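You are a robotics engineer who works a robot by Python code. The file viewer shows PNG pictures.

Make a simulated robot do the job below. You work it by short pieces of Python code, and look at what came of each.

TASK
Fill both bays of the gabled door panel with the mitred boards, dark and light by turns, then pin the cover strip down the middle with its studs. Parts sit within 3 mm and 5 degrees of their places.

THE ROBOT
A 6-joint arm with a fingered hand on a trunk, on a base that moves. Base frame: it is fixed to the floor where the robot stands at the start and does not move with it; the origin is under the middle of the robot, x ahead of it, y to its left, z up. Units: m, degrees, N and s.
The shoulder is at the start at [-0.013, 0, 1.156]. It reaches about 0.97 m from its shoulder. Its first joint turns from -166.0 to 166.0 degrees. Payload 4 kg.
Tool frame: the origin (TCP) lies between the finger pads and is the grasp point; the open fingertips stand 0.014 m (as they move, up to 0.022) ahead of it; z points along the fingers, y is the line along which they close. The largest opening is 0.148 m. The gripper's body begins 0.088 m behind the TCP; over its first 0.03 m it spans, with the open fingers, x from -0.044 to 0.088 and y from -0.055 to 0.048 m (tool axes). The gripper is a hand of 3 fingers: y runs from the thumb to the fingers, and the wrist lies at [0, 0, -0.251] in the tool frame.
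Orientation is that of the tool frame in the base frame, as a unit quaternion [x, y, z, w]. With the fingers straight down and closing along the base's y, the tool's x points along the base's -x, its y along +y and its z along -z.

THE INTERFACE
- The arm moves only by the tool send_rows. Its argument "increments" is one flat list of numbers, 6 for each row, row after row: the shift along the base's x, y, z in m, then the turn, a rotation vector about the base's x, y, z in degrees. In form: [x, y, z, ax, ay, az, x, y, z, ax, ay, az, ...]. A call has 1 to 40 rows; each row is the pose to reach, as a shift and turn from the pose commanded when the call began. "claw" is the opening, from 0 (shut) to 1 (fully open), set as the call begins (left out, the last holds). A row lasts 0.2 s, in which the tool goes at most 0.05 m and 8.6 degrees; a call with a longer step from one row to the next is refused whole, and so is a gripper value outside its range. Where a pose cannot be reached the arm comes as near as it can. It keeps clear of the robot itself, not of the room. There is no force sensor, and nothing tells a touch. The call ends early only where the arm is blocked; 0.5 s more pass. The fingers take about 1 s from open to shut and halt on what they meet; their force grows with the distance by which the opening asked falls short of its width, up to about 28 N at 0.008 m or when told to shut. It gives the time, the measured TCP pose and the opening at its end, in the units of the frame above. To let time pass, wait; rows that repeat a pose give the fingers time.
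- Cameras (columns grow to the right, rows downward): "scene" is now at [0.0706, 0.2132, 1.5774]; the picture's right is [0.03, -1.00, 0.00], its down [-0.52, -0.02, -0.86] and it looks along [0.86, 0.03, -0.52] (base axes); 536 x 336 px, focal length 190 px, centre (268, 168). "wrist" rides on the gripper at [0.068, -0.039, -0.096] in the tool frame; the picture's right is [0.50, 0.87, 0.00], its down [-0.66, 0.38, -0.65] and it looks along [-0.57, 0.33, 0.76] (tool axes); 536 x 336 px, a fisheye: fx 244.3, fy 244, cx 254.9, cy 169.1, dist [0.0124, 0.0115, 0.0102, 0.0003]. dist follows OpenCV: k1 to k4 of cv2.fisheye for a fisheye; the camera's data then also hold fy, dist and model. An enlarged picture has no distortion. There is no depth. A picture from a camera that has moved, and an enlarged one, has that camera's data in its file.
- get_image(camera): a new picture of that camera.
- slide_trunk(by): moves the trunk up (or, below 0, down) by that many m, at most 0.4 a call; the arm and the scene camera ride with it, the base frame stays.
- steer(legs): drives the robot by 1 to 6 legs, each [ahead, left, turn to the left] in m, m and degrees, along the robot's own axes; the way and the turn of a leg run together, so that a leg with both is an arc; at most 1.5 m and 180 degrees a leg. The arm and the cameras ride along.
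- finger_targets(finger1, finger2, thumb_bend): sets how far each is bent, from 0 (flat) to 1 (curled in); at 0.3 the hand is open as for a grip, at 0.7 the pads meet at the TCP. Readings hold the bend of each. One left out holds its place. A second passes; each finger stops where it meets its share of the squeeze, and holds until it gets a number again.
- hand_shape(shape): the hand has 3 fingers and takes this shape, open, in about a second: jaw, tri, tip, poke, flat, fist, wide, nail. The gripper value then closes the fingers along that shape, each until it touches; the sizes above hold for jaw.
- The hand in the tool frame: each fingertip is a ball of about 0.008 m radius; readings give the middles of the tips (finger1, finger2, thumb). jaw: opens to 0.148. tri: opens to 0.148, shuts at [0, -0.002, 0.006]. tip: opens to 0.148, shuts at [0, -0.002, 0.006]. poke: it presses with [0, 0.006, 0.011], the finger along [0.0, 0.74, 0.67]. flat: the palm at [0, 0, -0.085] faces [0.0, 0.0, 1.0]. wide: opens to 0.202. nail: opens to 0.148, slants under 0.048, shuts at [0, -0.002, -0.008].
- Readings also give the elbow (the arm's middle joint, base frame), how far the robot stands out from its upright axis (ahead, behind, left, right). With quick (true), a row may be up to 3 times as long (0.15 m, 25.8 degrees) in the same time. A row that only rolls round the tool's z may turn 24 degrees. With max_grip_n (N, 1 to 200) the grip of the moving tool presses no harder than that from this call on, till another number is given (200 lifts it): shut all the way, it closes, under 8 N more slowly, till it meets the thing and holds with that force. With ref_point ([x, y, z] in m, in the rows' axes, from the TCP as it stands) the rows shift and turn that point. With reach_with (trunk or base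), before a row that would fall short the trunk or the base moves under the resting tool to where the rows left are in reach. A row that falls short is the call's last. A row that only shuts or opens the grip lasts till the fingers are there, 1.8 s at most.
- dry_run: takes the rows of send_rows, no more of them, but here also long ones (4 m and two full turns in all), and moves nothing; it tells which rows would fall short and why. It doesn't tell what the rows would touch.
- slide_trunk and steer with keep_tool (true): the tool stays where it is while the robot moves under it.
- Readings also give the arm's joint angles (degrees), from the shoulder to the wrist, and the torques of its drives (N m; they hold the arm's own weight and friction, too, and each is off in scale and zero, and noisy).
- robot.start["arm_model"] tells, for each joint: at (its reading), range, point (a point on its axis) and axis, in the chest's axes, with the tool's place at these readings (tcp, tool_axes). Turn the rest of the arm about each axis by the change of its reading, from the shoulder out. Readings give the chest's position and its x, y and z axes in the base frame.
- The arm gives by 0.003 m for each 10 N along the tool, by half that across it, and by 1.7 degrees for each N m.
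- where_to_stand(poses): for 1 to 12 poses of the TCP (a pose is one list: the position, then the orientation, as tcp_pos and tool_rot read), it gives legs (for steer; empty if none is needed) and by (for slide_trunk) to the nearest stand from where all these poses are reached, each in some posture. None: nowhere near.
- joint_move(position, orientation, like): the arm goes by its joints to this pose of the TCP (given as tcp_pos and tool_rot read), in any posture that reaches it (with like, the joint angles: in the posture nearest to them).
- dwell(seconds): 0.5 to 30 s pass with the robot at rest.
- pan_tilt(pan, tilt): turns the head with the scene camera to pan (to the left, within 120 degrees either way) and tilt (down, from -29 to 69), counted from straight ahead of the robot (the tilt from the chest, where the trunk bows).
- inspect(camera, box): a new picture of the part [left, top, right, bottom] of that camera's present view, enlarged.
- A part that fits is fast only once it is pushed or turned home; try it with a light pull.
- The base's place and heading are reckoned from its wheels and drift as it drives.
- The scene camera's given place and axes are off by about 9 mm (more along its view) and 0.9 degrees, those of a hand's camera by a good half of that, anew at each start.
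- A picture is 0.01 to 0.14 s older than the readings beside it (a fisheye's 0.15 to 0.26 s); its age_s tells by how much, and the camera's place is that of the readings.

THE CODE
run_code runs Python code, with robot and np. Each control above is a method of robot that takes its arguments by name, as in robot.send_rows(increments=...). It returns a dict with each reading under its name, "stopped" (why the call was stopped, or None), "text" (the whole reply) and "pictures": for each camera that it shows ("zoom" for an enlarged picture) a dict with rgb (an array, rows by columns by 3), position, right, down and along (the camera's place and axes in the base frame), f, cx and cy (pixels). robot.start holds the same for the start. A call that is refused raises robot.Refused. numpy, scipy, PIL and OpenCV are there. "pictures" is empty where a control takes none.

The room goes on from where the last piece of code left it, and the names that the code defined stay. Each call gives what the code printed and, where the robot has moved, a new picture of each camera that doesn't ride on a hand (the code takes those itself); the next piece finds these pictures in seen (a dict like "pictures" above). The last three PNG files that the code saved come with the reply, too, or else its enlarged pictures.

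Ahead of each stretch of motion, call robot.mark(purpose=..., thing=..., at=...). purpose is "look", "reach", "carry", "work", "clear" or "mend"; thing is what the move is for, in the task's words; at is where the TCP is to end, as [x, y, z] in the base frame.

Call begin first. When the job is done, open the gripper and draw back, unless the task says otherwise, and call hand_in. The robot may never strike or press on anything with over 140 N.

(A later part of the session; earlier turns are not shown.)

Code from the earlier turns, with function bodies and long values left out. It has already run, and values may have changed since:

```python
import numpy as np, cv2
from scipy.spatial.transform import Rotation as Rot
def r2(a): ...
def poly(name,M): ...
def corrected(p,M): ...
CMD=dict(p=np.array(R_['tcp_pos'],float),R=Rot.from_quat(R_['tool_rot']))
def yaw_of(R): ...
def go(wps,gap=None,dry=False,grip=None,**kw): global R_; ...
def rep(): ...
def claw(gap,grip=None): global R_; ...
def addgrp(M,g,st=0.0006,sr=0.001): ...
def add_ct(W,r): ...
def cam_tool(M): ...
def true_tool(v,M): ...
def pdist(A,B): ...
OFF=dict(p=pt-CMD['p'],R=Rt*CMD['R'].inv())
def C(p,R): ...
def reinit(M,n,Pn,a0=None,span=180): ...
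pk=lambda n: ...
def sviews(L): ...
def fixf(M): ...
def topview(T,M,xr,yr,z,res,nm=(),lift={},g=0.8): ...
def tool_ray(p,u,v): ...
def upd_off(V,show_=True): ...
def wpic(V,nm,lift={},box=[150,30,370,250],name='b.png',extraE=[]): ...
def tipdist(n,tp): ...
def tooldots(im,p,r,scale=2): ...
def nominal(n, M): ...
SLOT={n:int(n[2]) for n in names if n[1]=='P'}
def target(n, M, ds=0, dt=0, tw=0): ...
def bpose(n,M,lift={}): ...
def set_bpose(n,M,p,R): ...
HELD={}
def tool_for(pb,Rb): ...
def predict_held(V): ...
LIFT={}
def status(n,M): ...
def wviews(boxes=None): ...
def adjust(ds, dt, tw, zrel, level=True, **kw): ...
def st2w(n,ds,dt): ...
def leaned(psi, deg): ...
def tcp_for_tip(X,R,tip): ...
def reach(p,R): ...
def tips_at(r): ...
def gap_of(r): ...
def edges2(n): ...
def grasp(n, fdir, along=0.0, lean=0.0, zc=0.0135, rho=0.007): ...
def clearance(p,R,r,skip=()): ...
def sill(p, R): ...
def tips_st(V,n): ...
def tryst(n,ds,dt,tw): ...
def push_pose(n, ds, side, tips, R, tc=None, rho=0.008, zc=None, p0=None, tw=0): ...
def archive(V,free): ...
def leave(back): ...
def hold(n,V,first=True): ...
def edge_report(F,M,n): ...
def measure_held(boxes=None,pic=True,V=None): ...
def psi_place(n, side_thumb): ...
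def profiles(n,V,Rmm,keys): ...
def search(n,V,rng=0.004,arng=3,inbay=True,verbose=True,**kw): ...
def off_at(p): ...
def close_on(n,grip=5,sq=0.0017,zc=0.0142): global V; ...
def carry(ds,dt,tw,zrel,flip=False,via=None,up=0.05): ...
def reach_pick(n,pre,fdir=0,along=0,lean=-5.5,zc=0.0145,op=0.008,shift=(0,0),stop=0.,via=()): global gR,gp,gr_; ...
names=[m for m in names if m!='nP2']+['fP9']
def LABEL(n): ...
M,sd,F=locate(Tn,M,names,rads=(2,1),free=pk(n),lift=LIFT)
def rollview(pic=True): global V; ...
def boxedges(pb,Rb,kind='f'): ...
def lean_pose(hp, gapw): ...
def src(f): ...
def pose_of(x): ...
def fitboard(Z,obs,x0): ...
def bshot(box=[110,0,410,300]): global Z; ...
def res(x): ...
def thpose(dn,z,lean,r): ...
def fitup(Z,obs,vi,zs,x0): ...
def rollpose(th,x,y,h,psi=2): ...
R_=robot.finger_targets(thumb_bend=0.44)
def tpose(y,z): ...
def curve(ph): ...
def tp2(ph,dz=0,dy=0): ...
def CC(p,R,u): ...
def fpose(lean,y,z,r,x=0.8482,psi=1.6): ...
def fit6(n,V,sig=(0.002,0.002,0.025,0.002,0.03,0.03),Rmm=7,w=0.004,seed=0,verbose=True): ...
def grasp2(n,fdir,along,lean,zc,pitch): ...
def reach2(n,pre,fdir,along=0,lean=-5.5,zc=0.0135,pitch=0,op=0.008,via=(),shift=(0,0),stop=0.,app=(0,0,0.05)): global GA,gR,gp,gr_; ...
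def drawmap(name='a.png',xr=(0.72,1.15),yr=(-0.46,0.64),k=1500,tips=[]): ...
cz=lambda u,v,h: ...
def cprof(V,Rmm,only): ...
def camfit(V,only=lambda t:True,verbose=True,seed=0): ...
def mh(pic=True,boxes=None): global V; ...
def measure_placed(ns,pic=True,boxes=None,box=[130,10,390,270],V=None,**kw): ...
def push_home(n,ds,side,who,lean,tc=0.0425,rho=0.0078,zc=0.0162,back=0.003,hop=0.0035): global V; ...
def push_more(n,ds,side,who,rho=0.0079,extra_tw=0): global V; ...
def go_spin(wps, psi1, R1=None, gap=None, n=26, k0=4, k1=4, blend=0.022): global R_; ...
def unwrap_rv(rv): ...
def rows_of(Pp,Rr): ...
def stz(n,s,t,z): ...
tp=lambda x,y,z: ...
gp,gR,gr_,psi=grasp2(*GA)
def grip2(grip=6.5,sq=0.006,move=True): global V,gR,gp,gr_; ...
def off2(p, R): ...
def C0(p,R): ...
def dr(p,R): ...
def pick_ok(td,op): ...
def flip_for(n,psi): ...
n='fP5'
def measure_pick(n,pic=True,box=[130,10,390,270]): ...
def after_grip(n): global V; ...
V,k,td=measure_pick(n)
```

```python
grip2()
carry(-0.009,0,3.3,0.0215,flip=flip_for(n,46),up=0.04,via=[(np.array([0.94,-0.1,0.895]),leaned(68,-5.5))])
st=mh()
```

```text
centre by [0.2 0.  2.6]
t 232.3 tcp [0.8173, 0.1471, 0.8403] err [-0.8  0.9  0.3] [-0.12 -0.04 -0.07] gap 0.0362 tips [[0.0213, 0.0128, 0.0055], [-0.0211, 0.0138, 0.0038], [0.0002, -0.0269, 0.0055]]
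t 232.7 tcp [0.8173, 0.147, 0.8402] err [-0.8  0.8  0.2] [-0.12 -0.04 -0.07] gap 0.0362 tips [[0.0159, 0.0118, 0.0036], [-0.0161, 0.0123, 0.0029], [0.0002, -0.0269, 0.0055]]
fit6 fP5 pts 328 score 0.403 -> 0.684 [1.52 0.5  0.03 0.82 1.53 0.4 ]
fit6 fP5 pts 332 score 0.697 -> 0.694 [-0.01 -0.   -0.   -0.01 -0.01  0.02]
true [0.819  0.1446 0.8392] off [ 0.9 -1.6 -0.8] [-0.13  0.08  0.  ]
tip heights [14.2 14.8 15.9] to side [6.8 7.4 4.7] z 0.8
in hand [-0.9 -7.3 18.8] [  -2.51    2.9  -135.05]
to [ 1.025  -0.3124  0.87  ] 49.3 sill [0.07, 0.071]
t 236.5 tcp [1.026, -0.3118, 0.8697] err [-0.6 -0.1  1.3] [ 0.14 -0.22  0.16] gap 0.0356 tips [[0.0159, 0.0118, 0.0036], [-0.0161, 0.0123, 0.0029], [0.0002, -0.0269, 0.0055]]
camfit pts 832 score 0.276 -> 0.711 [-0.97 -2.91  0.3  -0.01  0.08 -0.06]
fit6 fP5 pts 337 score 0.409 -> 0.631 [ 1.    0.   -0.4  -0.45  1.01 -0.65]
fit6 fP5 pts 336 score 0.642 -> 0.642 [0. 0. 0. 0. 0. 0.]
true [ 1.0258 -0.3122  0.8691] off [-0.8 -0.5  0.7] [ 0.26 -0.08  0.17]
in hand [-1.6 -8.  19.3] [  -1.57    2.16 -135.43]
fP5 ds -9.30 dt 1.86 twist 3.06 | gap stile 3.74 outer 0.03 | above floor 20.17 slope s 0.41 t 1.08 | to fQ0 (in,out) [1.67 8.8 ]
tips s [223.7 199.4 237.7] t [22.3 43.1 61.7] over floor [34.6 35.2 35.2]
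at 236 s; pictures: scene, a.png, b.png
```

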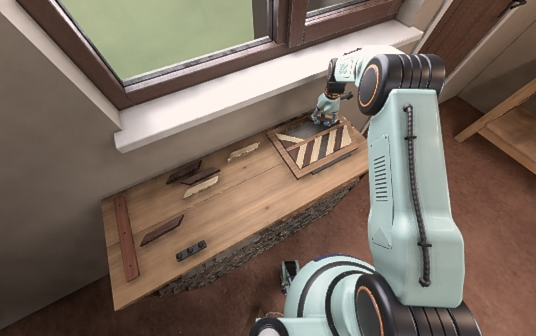

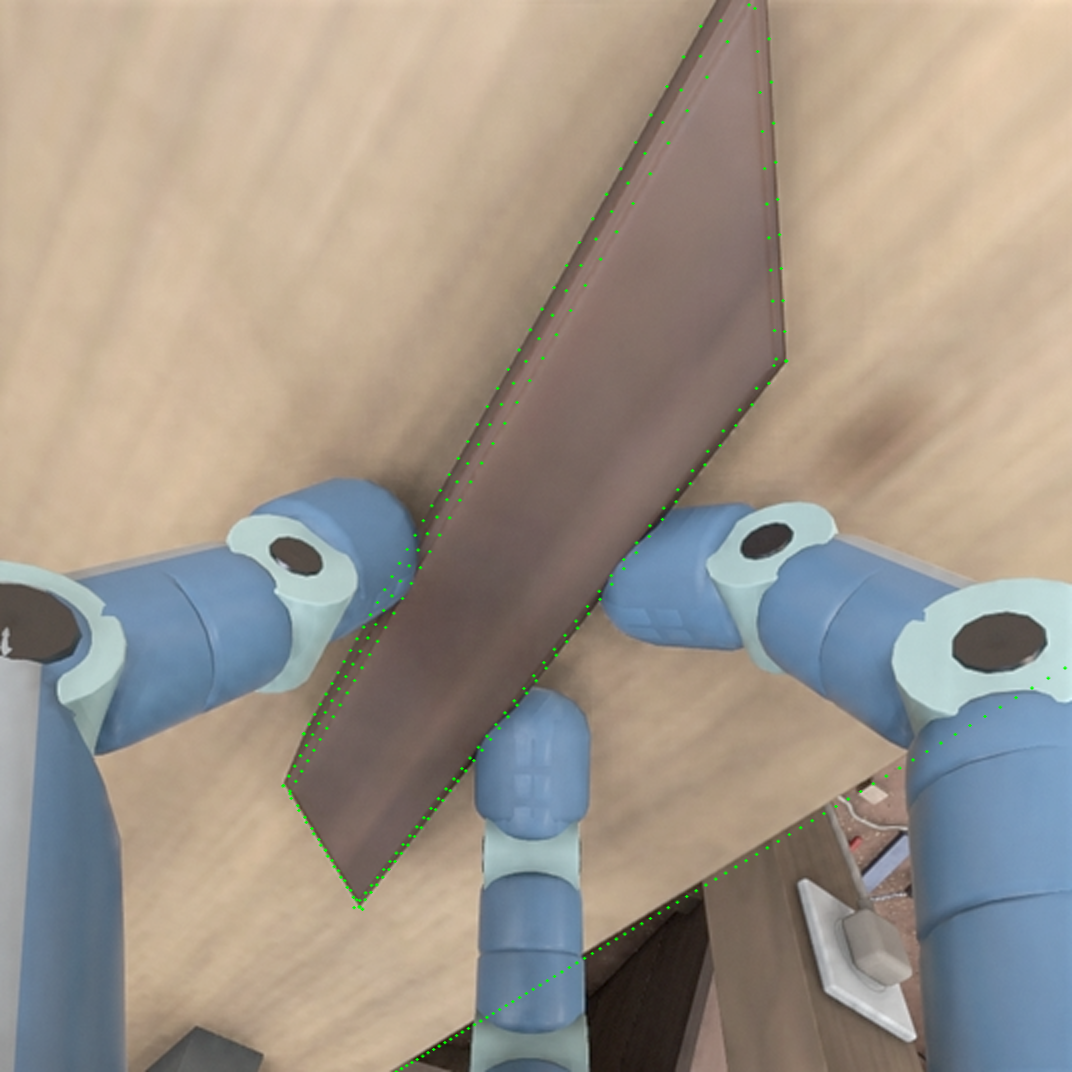

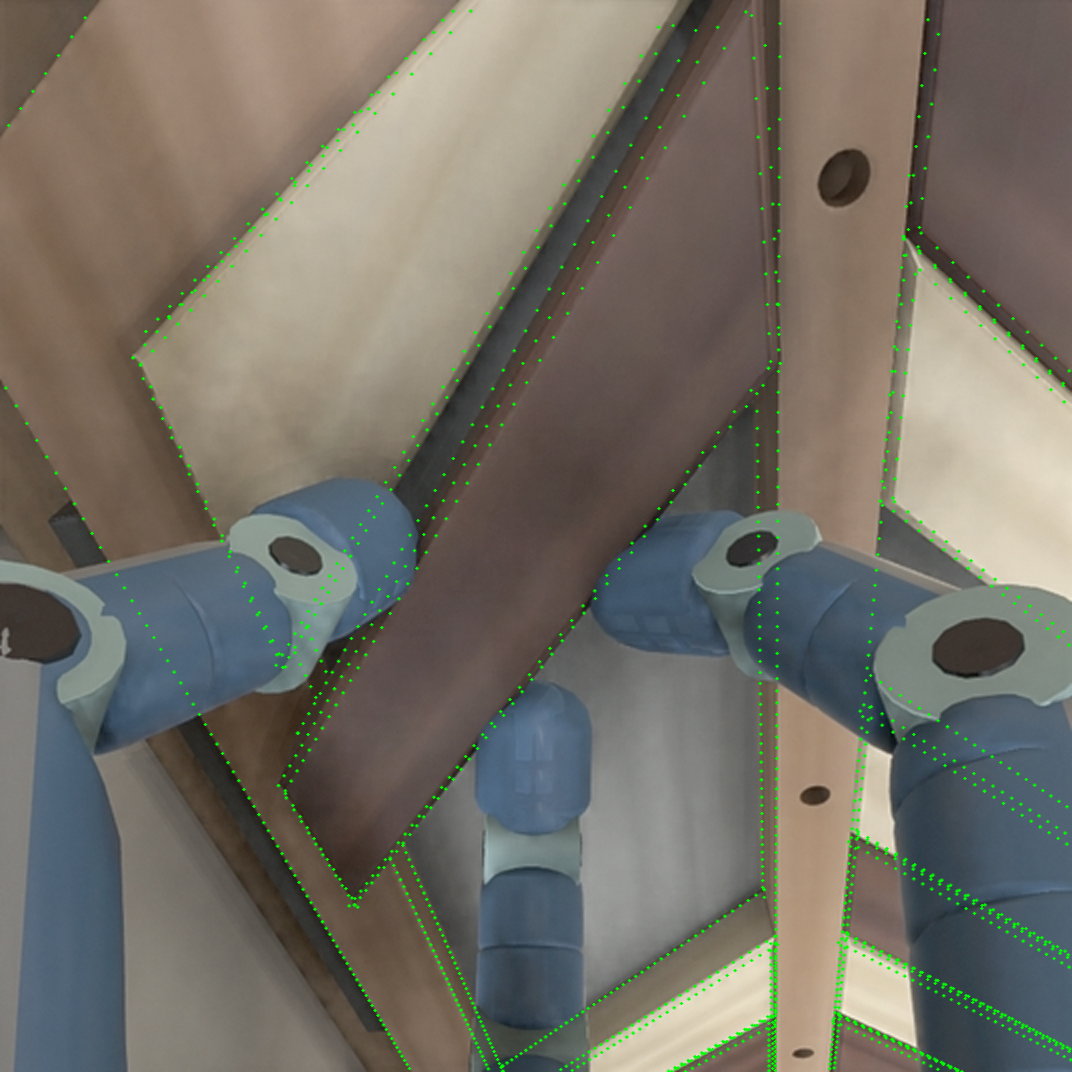

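```python
def tgaps(n):
    t=((poly(n,M)-[M['px'],M['py']])@r2(M['pa']))[:,1]*(1 if n[0]=='f' else -1)-M['a'];return t.min(),M['W']-t.max()
def lower_release(ds,dt,tw,ztip,who):
    global V
    n=HELD['n'];pt,Rt=true_tool(V[0],M);tz=(pt+Rt.apply(R_['fingertips']))[:,2]-M['z0']-M['fl'];zr=bpose(n,M)[0][2]-M['z0']-M['fl']
    z=zr-((tz[2] if who=='thumb' else tz.min())-ztip);adjust(ds,dt,tw,z,level=False);mh(pic=False)
    g=tgaps(n)
    if g[1]<0.0006 or g[0]<0.0001: adjust(ds,dt,tw,z,level=False);mh(pic=False)
    claw(gap_of(0.034));V=measure_placed([n],rng=0.005,arng=4);tips_st(V,n)
lower_release(-0.009,-0.0003,3.3,0.0268,'thumb')
```

```text
move [-2.17 -0.37 -8.38] [-0.    0.    0.24]
t 237.5 tcp [1.0246, -0.3115, 0.8618] err [0.2 0.5 1.8] [ 0.15 -0.22 -0.08] gap 0.0356 tips [[0.0159, 0.0118, 0.0036], [-0.0161, 0.0123, 0.0029], [0.0002, -0.0269, 0.0055]]
camfit pts 803 score 0.443 -> 0.745 [ 0.   -1.05  0.68 -0.07  0.02  0.  ]
fit6 fP5 pts 337 score 0.607 -> 0.607 [0. 0. 0. 0. 0. 0.]
fit6 fP5 pts 337 score 0.607 -> 0.607 [0. 0. 0. 0. 0. 0.]
true [ 1.0238 -0.3136  0.862 ] off [-0.6 -1.6  2. ] [ 0.12 -0.15 -0.07]
in hand [-1.6 -8.  19.3] [  -1.57    2.16 -135.43]
fP5 ds -7.89 dt -0.15 twist 3.06 | gap stile 1.74 outer 2.03 | above floor 13.10 slope s 0.56 t 1.14 | to fQ0 (in,out) [2.09 9.22]
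tips s [225.1 200.8 239. ] t [20.2 41.1 59.6] over floor [27.5 28.1 28.2]
t 238.8 tcp [1.0238, -0.312, 0.8601] err [-0.6  0.   0.1] [ 0.15 -0.22 -0.08] gap 0.0546 tips [[0.0294, 0.0166, 0.0056], [-0.0287, 0.0164, 0.0064], [-0.0004, -0.0356, 0.0066]]
camfit pts 853 score 0.253 -> 0.733 [-1.15 -2.07  0.1  -0.09  0.02  0.06]
search fP5 score 0.54 bg 0.15 [ 0.  -0.9  0.3]
fP5 ds -7.35 dt 0.04 twist 3.37 | gap stile 2.09 outer 2.00 | above floor -0.00 slope s 0.00 t 0.00 | to fQ0 (in,out) [1.14 8.99]
true [ 1.0237 -0.3137  0.8599] off [-0.7 -1.6 -0.1] [ 0.11 -0.17 -0.1 ]
tips s [232.1 188.9 244.5] t [ 7.7 46.5 66.5] over floor [23.1 22.2 25.6]
at 239 s; pictures: scene, b.png
```

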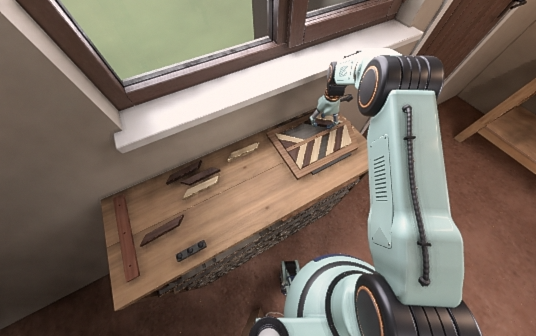

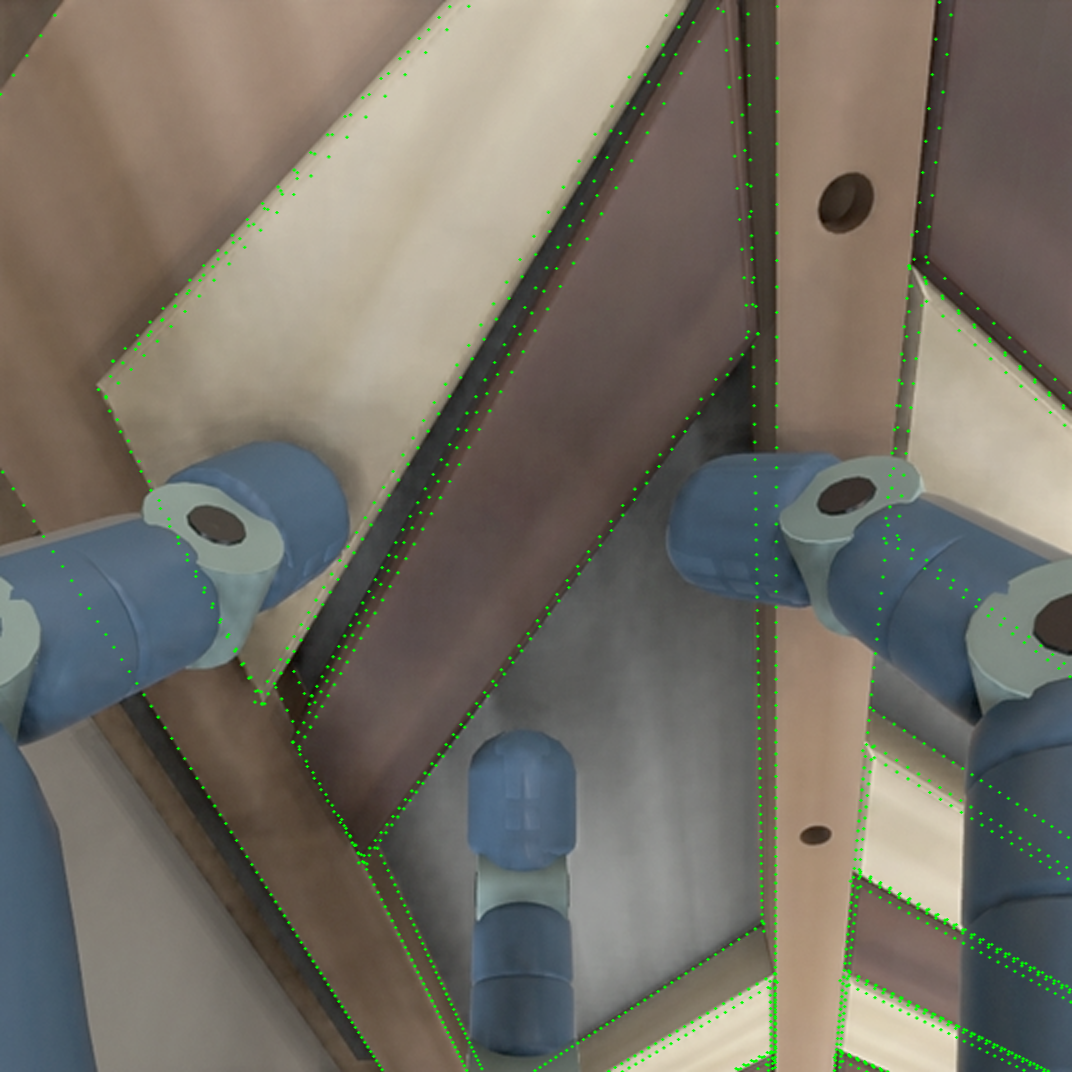

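```python
push_home(n,0.0011,-1,'fingers',13)
```

```text
fP5 ds -7.35 dt 0.04 twist 3.37 | gap stile 2.09 outer 2.00 | above floor -0.00 slope s 0.00 t 0.00 | to fQ0 (in,out) [1.14 8.99]
end tips over floor [16.6 15.8 27.3] sill [0.082, 0.087] [0.081, 0.086]
t 240.9 tcp [1.0373, -0.3104, 0.8573] err [-0.9  0.2  1.3] [ 0.2  -0.06  0.21] gap 0.0533 tips [[0.0294, 0.0166, 0.0056], [-0.0287, 0.0164, 0.0064], [0.0007, -0.0349, 0.0061]]
camfit pts 481 score 0.312 -> 0.824 [-0.45 -1.38 -0.52 -0.09 -0.01  0.06]
search fP5 score 0.62 bg 0.16 [0.9 2.4 0.6]
fP5 ds -1.28 dt 0.94 twist 0.60 | gap stile 1.56 outer -0.32 | above floor -0.00 slope s 0.00 t 0.00 | to fQ0 (in,out) [0.08 1.48]
true [ 1.0371 -0.3114  0.8567] off [-1.2 -0.7  0.7] [ 0.13 -0.15  0.24]
tips s [229.3 188.2 244.2] t [21.4 62.5 77.4] over floor [17.3 16.6 28.4]
tips to side [ 7.9  7.3 15.3]
at 241 s; pictures: scene, b.png
```

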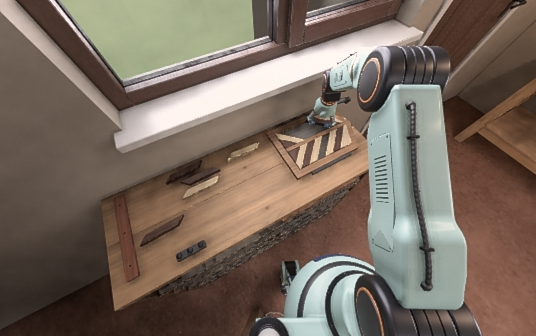

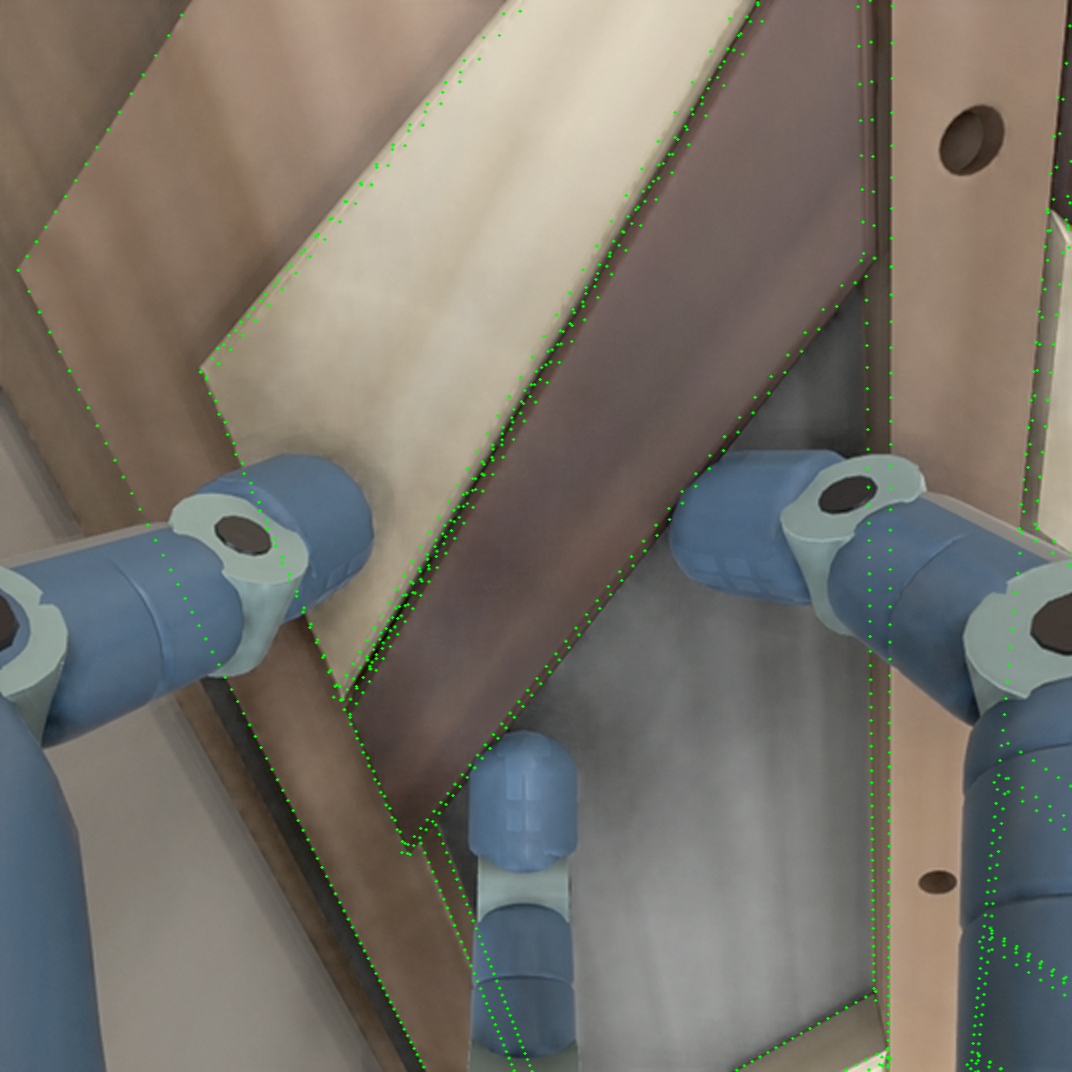

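```python
n='fP2'
reach2(n,leave(-st2w('fP5',1,1)/2**.5),180,lean=-5.5,zc=0.0136,op=0.007,app=(0,0,0.05),shift=(-0.005,0),stop=0.014,via=[(np.array([0.99,-0.05,0.90]),leaned(68,-5.5))])
V,k,td=measure_pick(n)
pt,Rt=true_tool(V[0],M);tp=pt+Rt.apply(R_['fingertips']);print(tipdist('nP1',tp))
```

```text
[0.9798 0.2818 0.839 ] 0.0276 -269.1 ([('fP2', [15.5, 15.5, 9.0]), ('nP1', [64.0, 62.6, 11.7])], array([11.3, 11.3, 16.3])) sill [0.123, 0.125]
t 245.1 tcp [0.9738, 0.283, 0.8524] err [0.4 0.6 1. ] [ 0.04 -0.09 -0.04] gap 0.0541 tips [[0.0294, 0.0166, 0.0056], [-0.0303, 0.0173, 0.0054], [0.0007, -0.0349, 0.0061]]
camfit pts 365 score 0.275 -> 0.6 [ 1.11 -2.66  2.13 -0.09 -0.03 -0.04]
search fP2 score 0.59 bg 0.17 [0. 0. 0.]
true [0.9753 0.2797 0.8547] off [ 1.8 -2.8  3.3] [ 0.08 -0.11 -0.09]
tip heights [27.2 27.4 31.7] to side [14.5 15.1  9.7]
[63.  62.3 11. ]
at 245 s; pictures: scene, b.png
```

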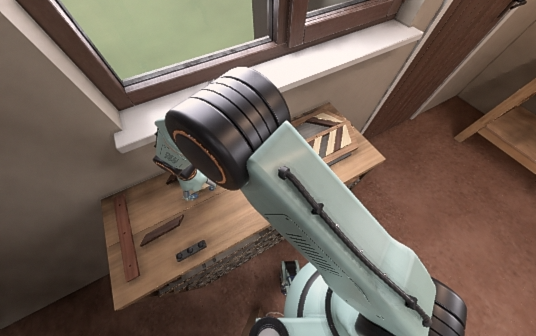

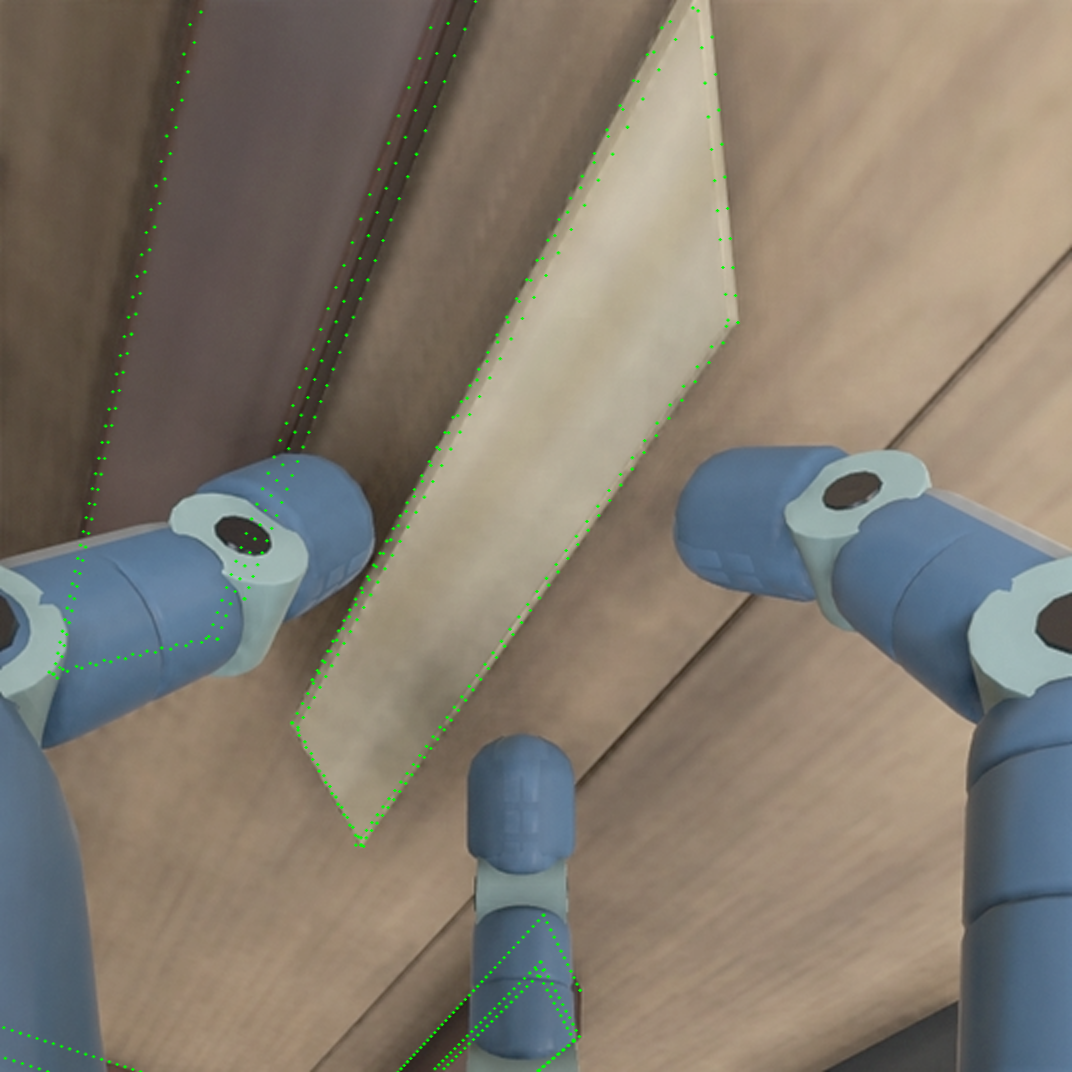

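```python
def down_gap(n,d0=0.0088,d1=0.0065,zt=0.0163):
    global V
    pt,Rt=true_tool(V[0],M);tp=pt+Rt.apply(R_['fingertips']);u=Rt.apply([0,-1,0])*[1,1,0];u/=np.linalg.norm(u);d=tipdist(n,tp)[2]*1e-3;z=tp[2,2]-M['z0']
    go([C(pt+u*(d0-d)+[0,0,0.023-z],Rt),C(pt+u*(d0-d)+[0,0,0.0205-z],Rt),C(pt+u*(d1-d)+[0,0,zt-z],Rt)],vmax=0.006,amax=0.004,blend=0.001)
    V,k,td=measure_pick(n);return td
td=down_gap(n)
claw(gap_of(gr_-0.006),grip=6.5)
c=np.array([M[n+'.x'],M[n+'.y']]);pt,Rt=true_tool(V[0],M);c=c+Rt.apply([0,1,0])[:2]*(td[:2].mean()-0.0105*1e3)*1e-3;M[n+'.x'],M[n+'.y']=c
after_grip(n)
```

```text
t 246.5 tcp [0.9698, 0.2823, 0.8379] err [-0.4 -0.1  1.9] [ 0.04 -0.09  0.04] gap 0.0542 tips [[0.0305, 0.0167, 0.0059], [-0.0303, 0.0173, 0.0054], [0.0007, -0.0349, 0.0061]]
camfit pts 327 score 0.212 -> 0.544 [ 2.49  0.25 -0.38 -0.03 -0.04 -0.06]
search fP2 score 0.73 bg 0.15 [0. 0. 0.]
true [0.9727 0.2824 0.836 ] off [ 2.5 -0.  -0. ] [ 0.02 -0.09 -0.19]
tip heights [ 8.2  8.6 13. ] to side [17.1 17.5  7.2]
t 247.5 tcp [0.9702, 0.2828, 0.8366] err [-0.   0.4  0.6] [ 0.12 -0.18 -0.03] gap 0.0363 tips [[0.0176, 0.0132, 0.0044], [-0.0184, 0.0128, 0.0037], [0.0004, -0.0277, 0.0059]]
fit6 fP2 pts 361 score 0.291 -> 0.644 [ 0.73  1.58 -0.11  0.4  -0.22 -0.38]
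fit6 fP2 pts 366 score 0.665 -> 0.665 [0. 0. 0. 0. 0. 0.]
true [0.9727 0.2824 0.836 ] off [ 2.5 -0.  -0. ] [ 0.06 -0.05 -0.02]
tip heights [10.  10.8 12.5] to side [7.6 7.3 6. ] z 0.4
in hand [-0.9 -7.  16. ] [  -4.4     3.77 -135.14]
at 248 s; pictures: scene, b.png, a.png
```

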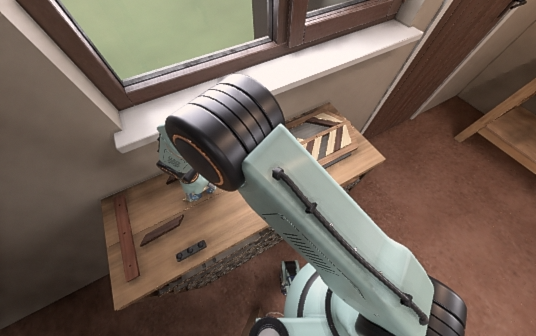

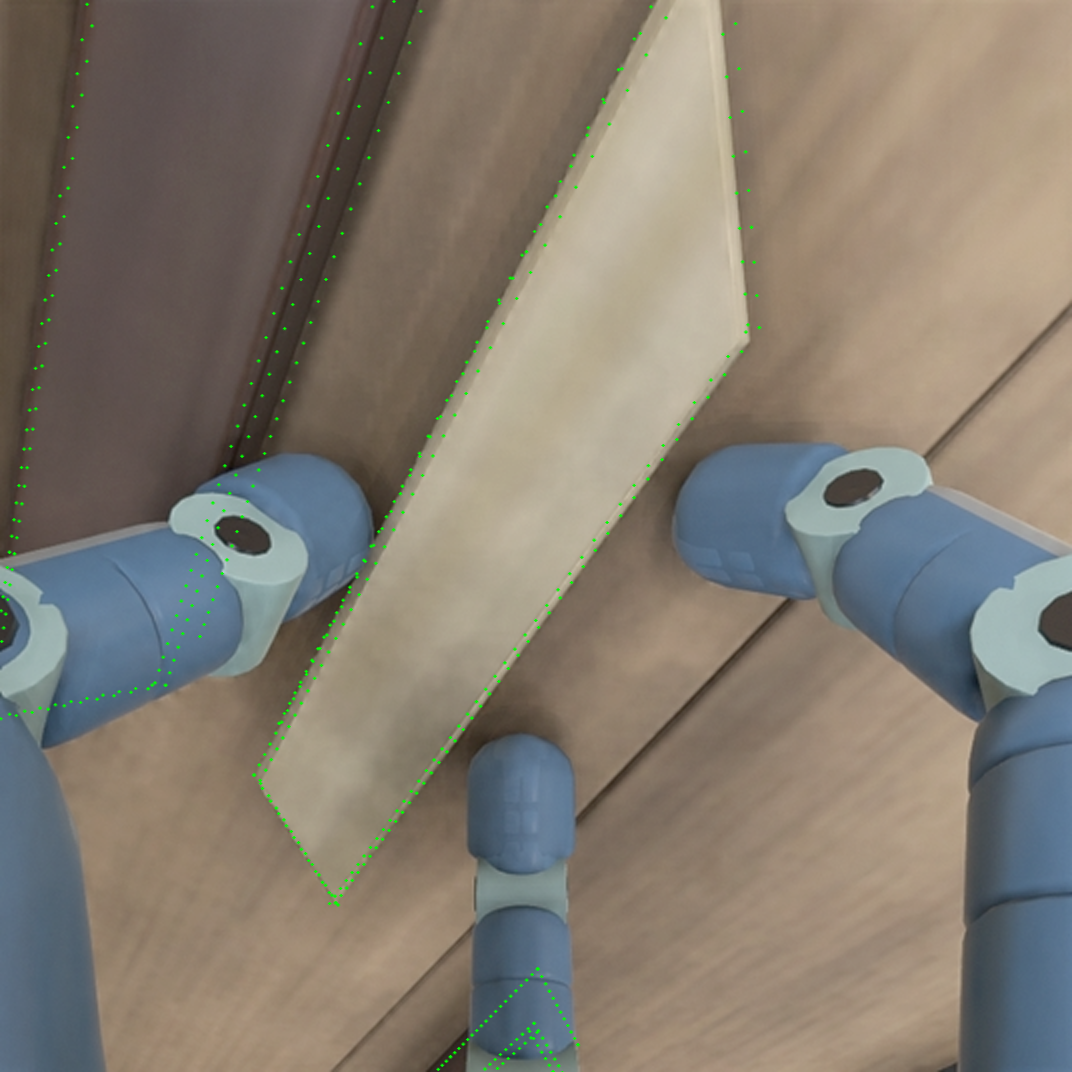

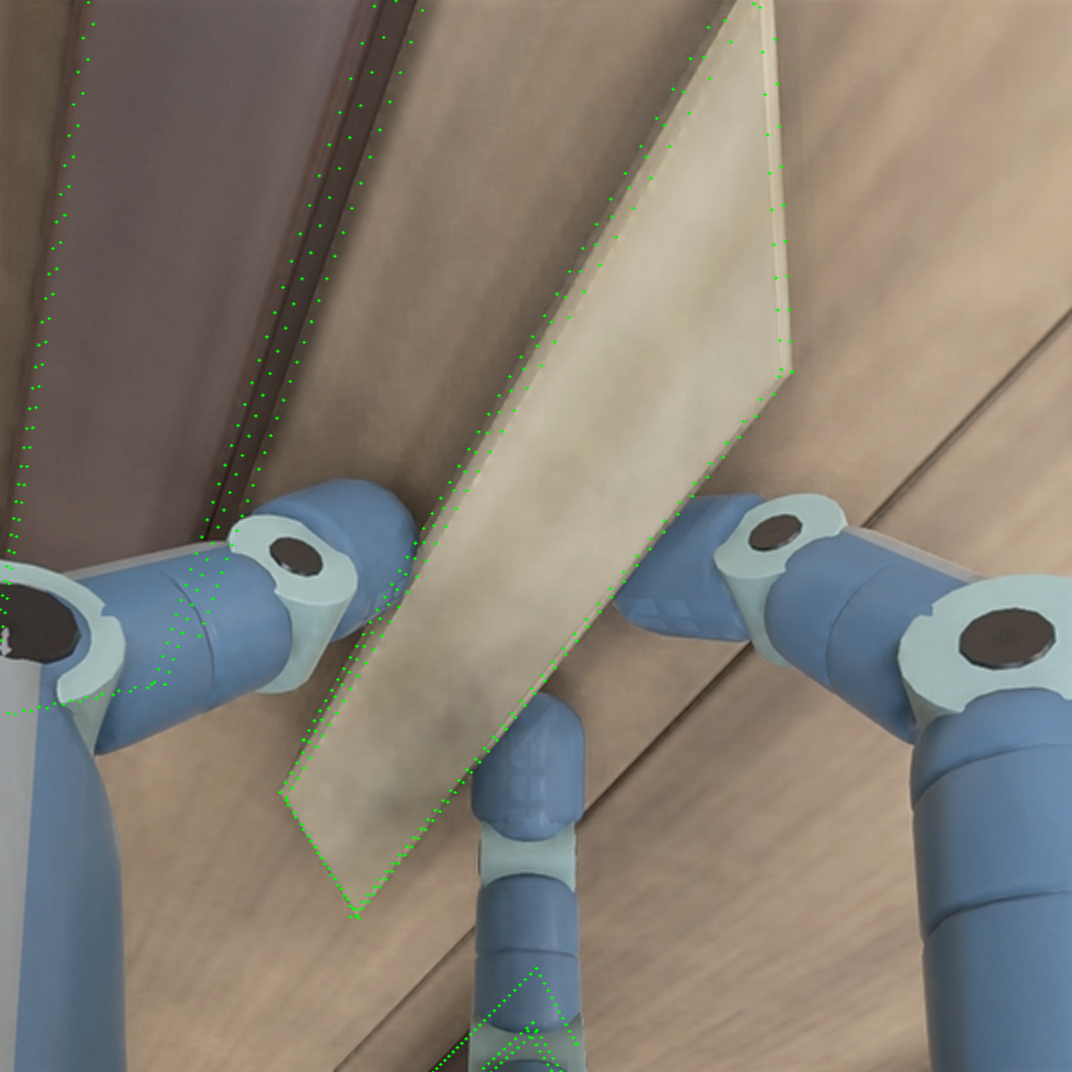

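```python
carry(-0.009,-0.001,3.3,0.0215,flip=flip_for(n,46),up=0.045,via=[(np.array([1.0,-0.05,0.895]),leaned(68,-5.5))])
st=mh()
```

```text
to [ 1.0232 -0.2727  0.8669] 49.3 sill [0.078, 0.08]
t 251.5 tcp [1.0249, -0.271, 0.8657] err [0.3 1.  0.4] [0.1  0.11 0.09] gap 0.0354 tips [[0.0168, 0.0131, 0.0038], [-0.0177, 0.0127, 0.0039], [0.0004, -0.0277, 0.0059]]
camfit pts 841 score 0.406 -> 0.765 [-0.64 -1.69  1.4  -0.07 -0.03 -0.01]
fit6 fP2 pts 371 score 0.578 -> 0.719 [ 0.16 -0.04 -0.02 -0.25 -0.11 -0.08]
fit6 fP2 pts 370 score 0.732 -> 0.732 [0. 0. 0. 0. 0. 0.]
true [ 1.0242 -0.2738  0.8666] off [-0.3 -1.8  1.3] [0.15 0.06 0.09]
in hand [-0.9 -7.1 16.3] [  -4.51    3.69 -135.15]
fP2 ds -7.91 dt 0.23 twist 3.38 | gap stile 2.28 outer 1.82 | above floor 20.95 slope s -0.07 t -0.17 | to fP5 (in,out) [1.97 8.43]
tips s [185.2 159.7 200. ] t [19.9 43.2 61.3] over floor [31.2 31.5 33.3]
at 252 s; pictures: scene, b.png
```

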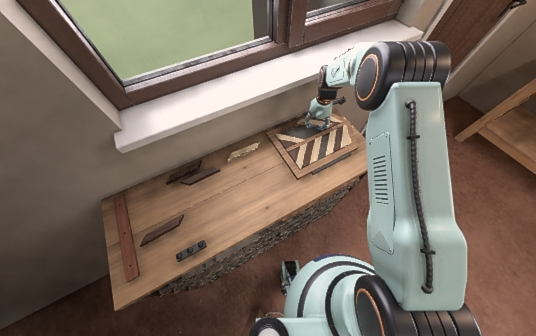

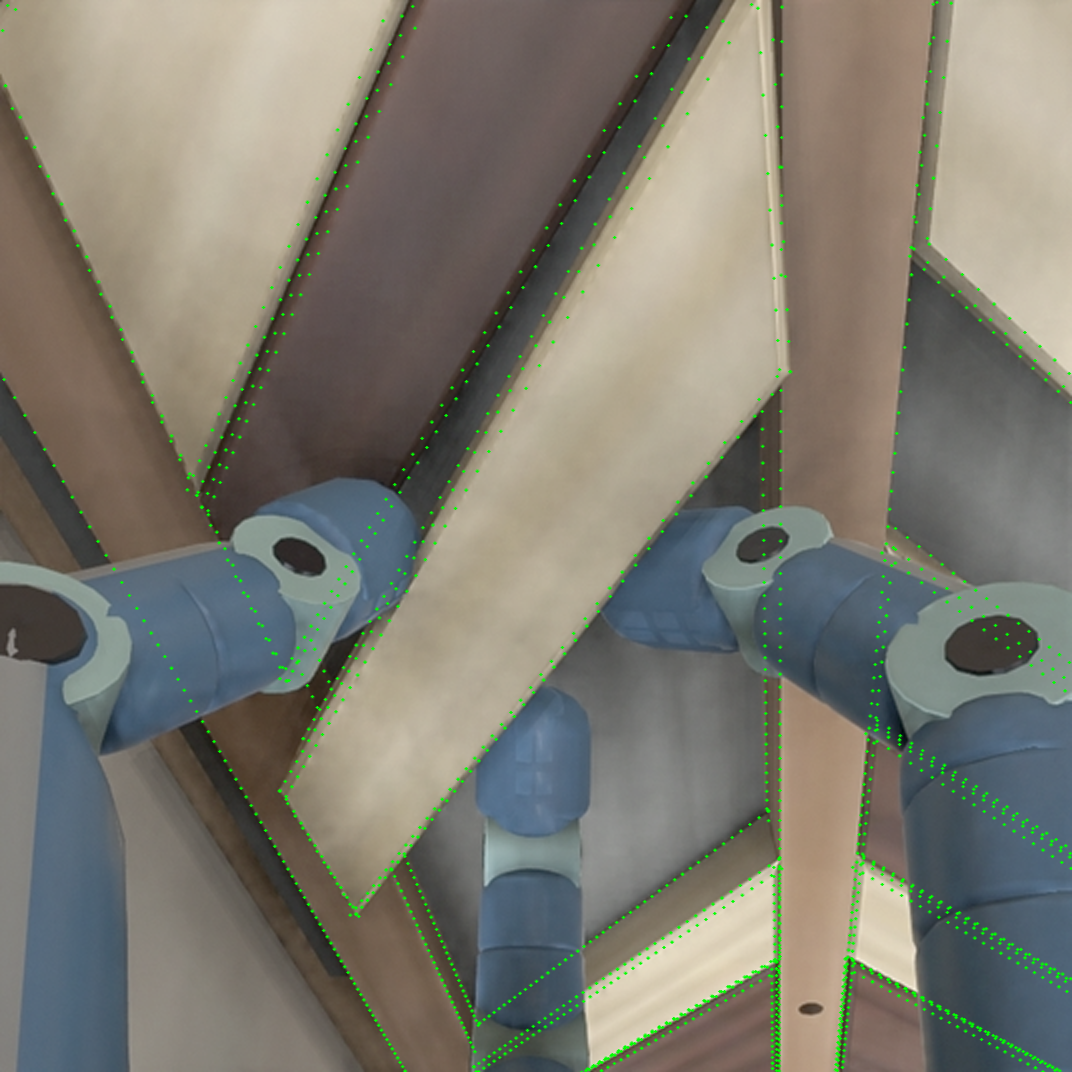

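```python
lower_release(-0.0088,-0.0002,3.3,0.0272,'thumb')
assert min(tgaps(n))>-0.0005
push_home(n,0.0022,-1,'fingers',13,zc=0.0158)
```

```text
move [-0.44  0.89 -6.08] [-0.   -0.   -0.08]
t 252.3 tcp [1.025, -0.2707, 0.8606] err [0.9 0.4 1.4] [0.14 0.01 0.27] gap 0.0354 tips [[0.0168, 0.0131, 0.0038], [-0.0177, 0.0127, 0.0039], [0.0004, -0.0277, 0.0059]]
camfit pts 837 score 0.514 -> 0.773 [ 0.29 -1.21  0.93 -0.01 -0.01 -0.01]
fit6 fP2 pts 369 score 0.737 -> 0.737 [0. 0. 0. 0. 0. 0.]
fit6 fP2 pts 369 score 0.737 -> 0.737 [0. 0. 0. 0. 0. 0.]
true [ 1.0237 -0.2731  0.8614] off [-0.5 -1.9  2.2] [0.06 0.06 0.19]
in hand [-0.9 -7.1 16.3] [  -4.51    3.69 -135.15]
fP2 ds -8.63 dt -0.34 twist 3.39 | gap stile 1.72 outer 2.40 | above floor 15.76 slope s 0.02 t -0.17 | to fP5 (in,out) [2.86 9.37]
tips s [184.5 158.9 199.3] t [19.4 42.6 60.8] over floor [26.  26.2 28.1]
t 253.3 tcp [1.0251, -0.2707, 0.8608] err [1.  0.4 1.6] [0.14 0.01 0.27] gap 0.0537 tips [[0.0291, 0.0166, 0.0057], [-0.0301, 0.0168, 0.0065], [0.0002, -0.036, 0.0062]]
camfit pts 881 score 0.613 -> 0.775 [-0.12 -0.99 -0.16 -0.03 -0.05  0.  ]
search fP2 score 0.65 bg 0.15 [ 1.9  0.  -0.6]
fP2 ds -8.30 dt 1.43 twist 2.78 | gap stile 3.16 outer 0.31 | above floor -0.00 slope s 0.00 t 0.00 | to fP5 (in,out) [2.23 7.3 ]
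true [ 1.0234 -0.2729  0.8605] off [-0.8 -1.8  1.3] [ 0.03 -0.    0.19]
tips s [191.3 146.9 204.5] t [ 8.5 47.7 66.8] over floor [22.8 22.4 27.8]
fP2 ds -8.30 dt 1.43 twist 2.78 | gap stile 3.16 outer 0.31 | above floor -0.00 slope s 0.00 t 0.00 | to fP5 (in,out) [2.23 7.3 ]
end tips over floor [16.2 15.4 27.6] sill [0.083, 0.087] [0.082, 0.086]
t 255.4 tcp [1.0379, -0.2704, 0.8552] err [0.7 2.2 0.8] [ 0.09 -0.07  0.15] gap 0.0534 tips [[0.0293, 0.0184, 0.0054], [-0.0288, 0.0183, 0.0068], [0.0002, -0.036, 0.0062]]
camfit pts 547 score 0.479 -> 0.825 [-0.7  -0.89 -0.12 -0.01 -0.07  0.13]
search fP2 score 0.66 bg 0.14 [0.6 2.1 0.3]
fP2 ds 0.21 dt 0.53 twist 0.30 | gap stile 1.00 outer -0.07 | above floor -0.00 slope s 0.00 t 0.00 | to fP5 (in,out) [ 0.3 -0.4]
true [ 1.0364 -0.2732  0.8554] off [-0.8 -0.6  1. ] [ 0.1  -0.19  0.28]
tips s [189.6 148.7 206.6] t [20.2 61.5 78.4] over floor [15.7 14.5 27.3]
tips to side [ 9.4  8.8 16.7]
at 255 s; pictures: scene, b.png
```

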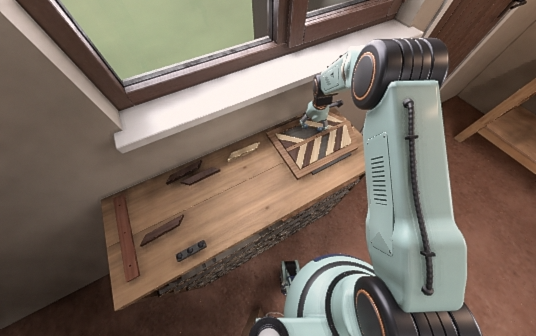

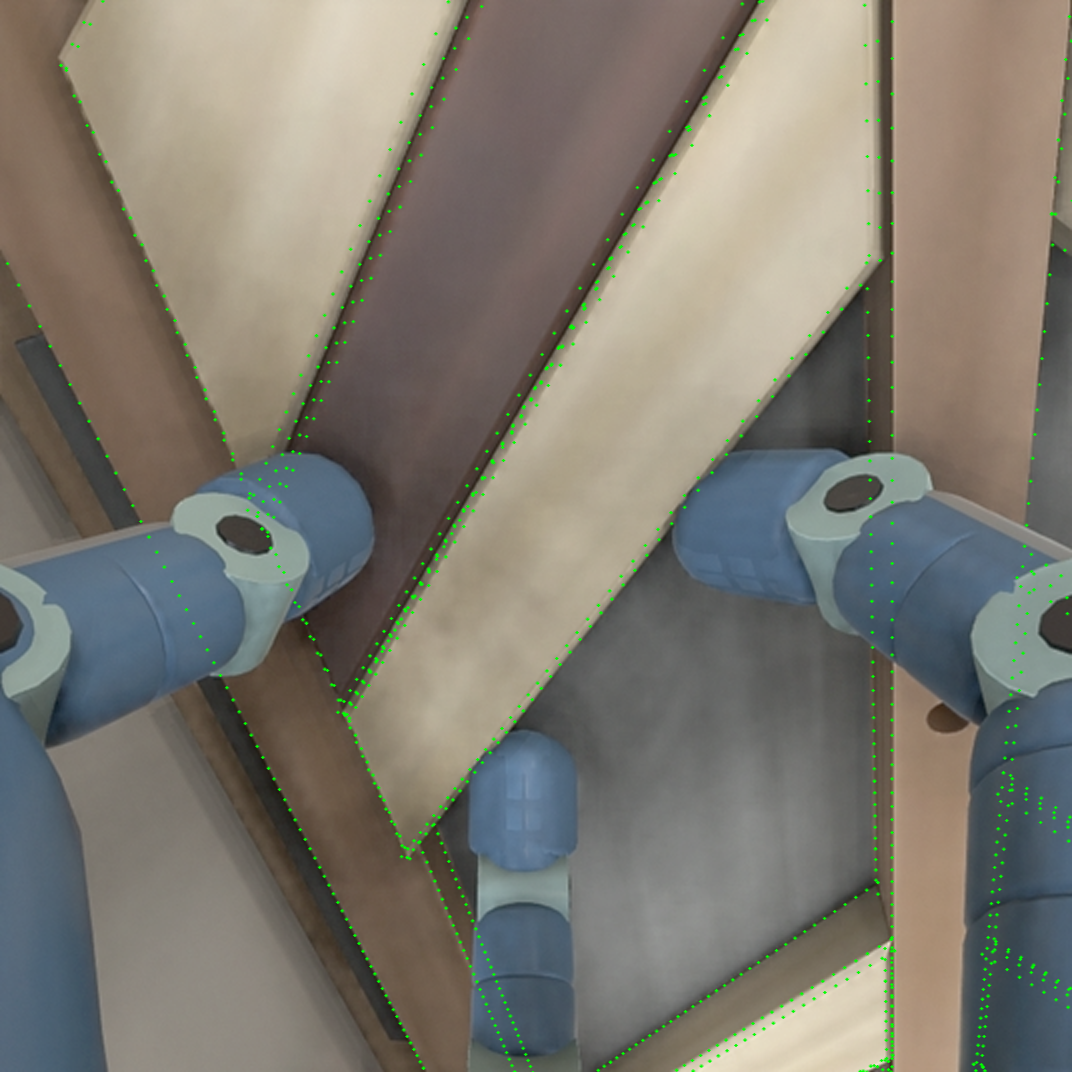

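```python
for m in('fP5',): search(m,V,rng=0.0015,arng=0.9);status(m,M)
n='fP3'
reach2(n,leave(-st2w('fP2',1,1)/2**.5),180,lean=-5.5,zc=0.0136,op=0.007,app=(0,0,0.045),via=[(np.array([0.975,0.0,0.90]),leaned(68,-5.5))])
V,k,td=measure_pick(n);pick_ok(td,0.007)
grip2()
carry(-0.009,-0.001,3.3,0.0215,flip=flip_for(n,46),up=0.045,via=[(np.array([0.975,0.02,0.895]),leaned(68,-5.5))])
st=mh()
```

```text
search fP5 score 0.65 bg 0.34 [-0.3 -1.5 -0.3]
fP5 ds 0.31 dt 0.51 twist 0.30 | gap stile 0.98 outer -0.04 | above floor -0.00 slope s 0.00 t 0.00 | to fQ0 (in,out) [-0.32  0.37] | to fP2 (in,out) [0.85 0.85]
[0.8871 0.4551 0.839 ] 0.0276 -265.9 ([('fP3', [10.5, 10.5, 14.0])], array([11.3, 11.3, 16.3])) sill [0.209, 0.212]
t 260.4 tcp [0.8848, 0.4585, 0.8382] err [-0.1  3.   0.8] [ 0.04 -0.09  0.08] gap 0.0537 tips [[0.0301, 0.0165, 0.006], [-0.03, 0.0174, 0.0059], [0.0002, -0.036, 0.0062]]
camfit pts 273 score 0.379 -> 0.617 [-0.33  2.83  0.1   0.    0.03 -0.  ]
search fP3 score 0.56 bg 0.18 [0. 1. 0.]
true [0.8849 0.4568 0.839 ] off [-0.   1.3  1.6] [ 0.17 -0.09  0.01]
tip heights [11.  11.2 16. ] to side [11.7 12.6 13.4]
centre by [2.1 0.1 0. ]
t 261.4 tcp [0.8849, 0.4584, 0.8379] err [-0.   2.9  0.5] [ 0.21 -0.09  0.09] gap 0.0369 tips [[0.018, 0.0133, 0.0037], [-0.018, 0.0127, 0.0034], [-0.0002, -0.0259, 0.006]]
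fit6 fP3 pts 341 score 0.368 -> 0.643 [-0.86 -0.04  0.16  1.43  1.23  0.18]
fit6 fP3 pts 345 score 0.647 -> 0.645 [-0.01 -0.    0.   -0.   -0.05 -0.01]
true [0.8849 0.4568 0.839 ] off [-0.   1.3  1.6] [ 0.24 -0.12  0.08]
tip heights [13.6 14.1 15.2] to side [7.9 7.3 4.2] z 1.4
in hand [ 0.9 -6.9 18. ] [  -3.25    3.03 -135.  ]
to [ 1.0239 -0.2318  0.8691] 49.2 sill [0.072, 0.074]
t 266.0 tcp [1.0238, -0.2305, 0.8682] err [-1.3  0.6  0.7] [ 0.19 -0.24  0.13] gap 0.0357 tips [[0.0176, 0.0126, 0.0039], [-0.0169, 0.0125, 0.0043], [-0.0002, -0.0259, 0.006]]
camfit pts 752 score 0.336 -> 0.76 [-0.4  -2.11  1.97  0.01  0.08 -0.01]
fit6 fP3 pts 340 score 0.574 -> 0.655 [ 0.11  0.08  0.09 -0.29  0.13 -0.18]
fit6 fP3 pts 341 score 0.661 -> 0.661 [0. 0. 0. 0. 0. 0.]
true [ 1.0237 -0.2322  0.869 ] off [-1.5 -1.1  1.5] [ 0.06 -0.15  0.1 ]
in hand [ 0.8 -6.9 18.3] [  -3.13    2.85 -134.89]
fP3 ds -8.68 dt -1.08 twist 3.49 | gap stile 1.03 outer 3.19 | above floor 21.16 slope s 0.13 t 0.27 | to fP2 (in,out) [ 3.78 11.2 ]
tips s [144.4 118.8 156.8] t [19.8 42.9 60.5] over floor [33.9 33.7 34.9]
at 266 s; pictures: scene, a.png, b.png
```

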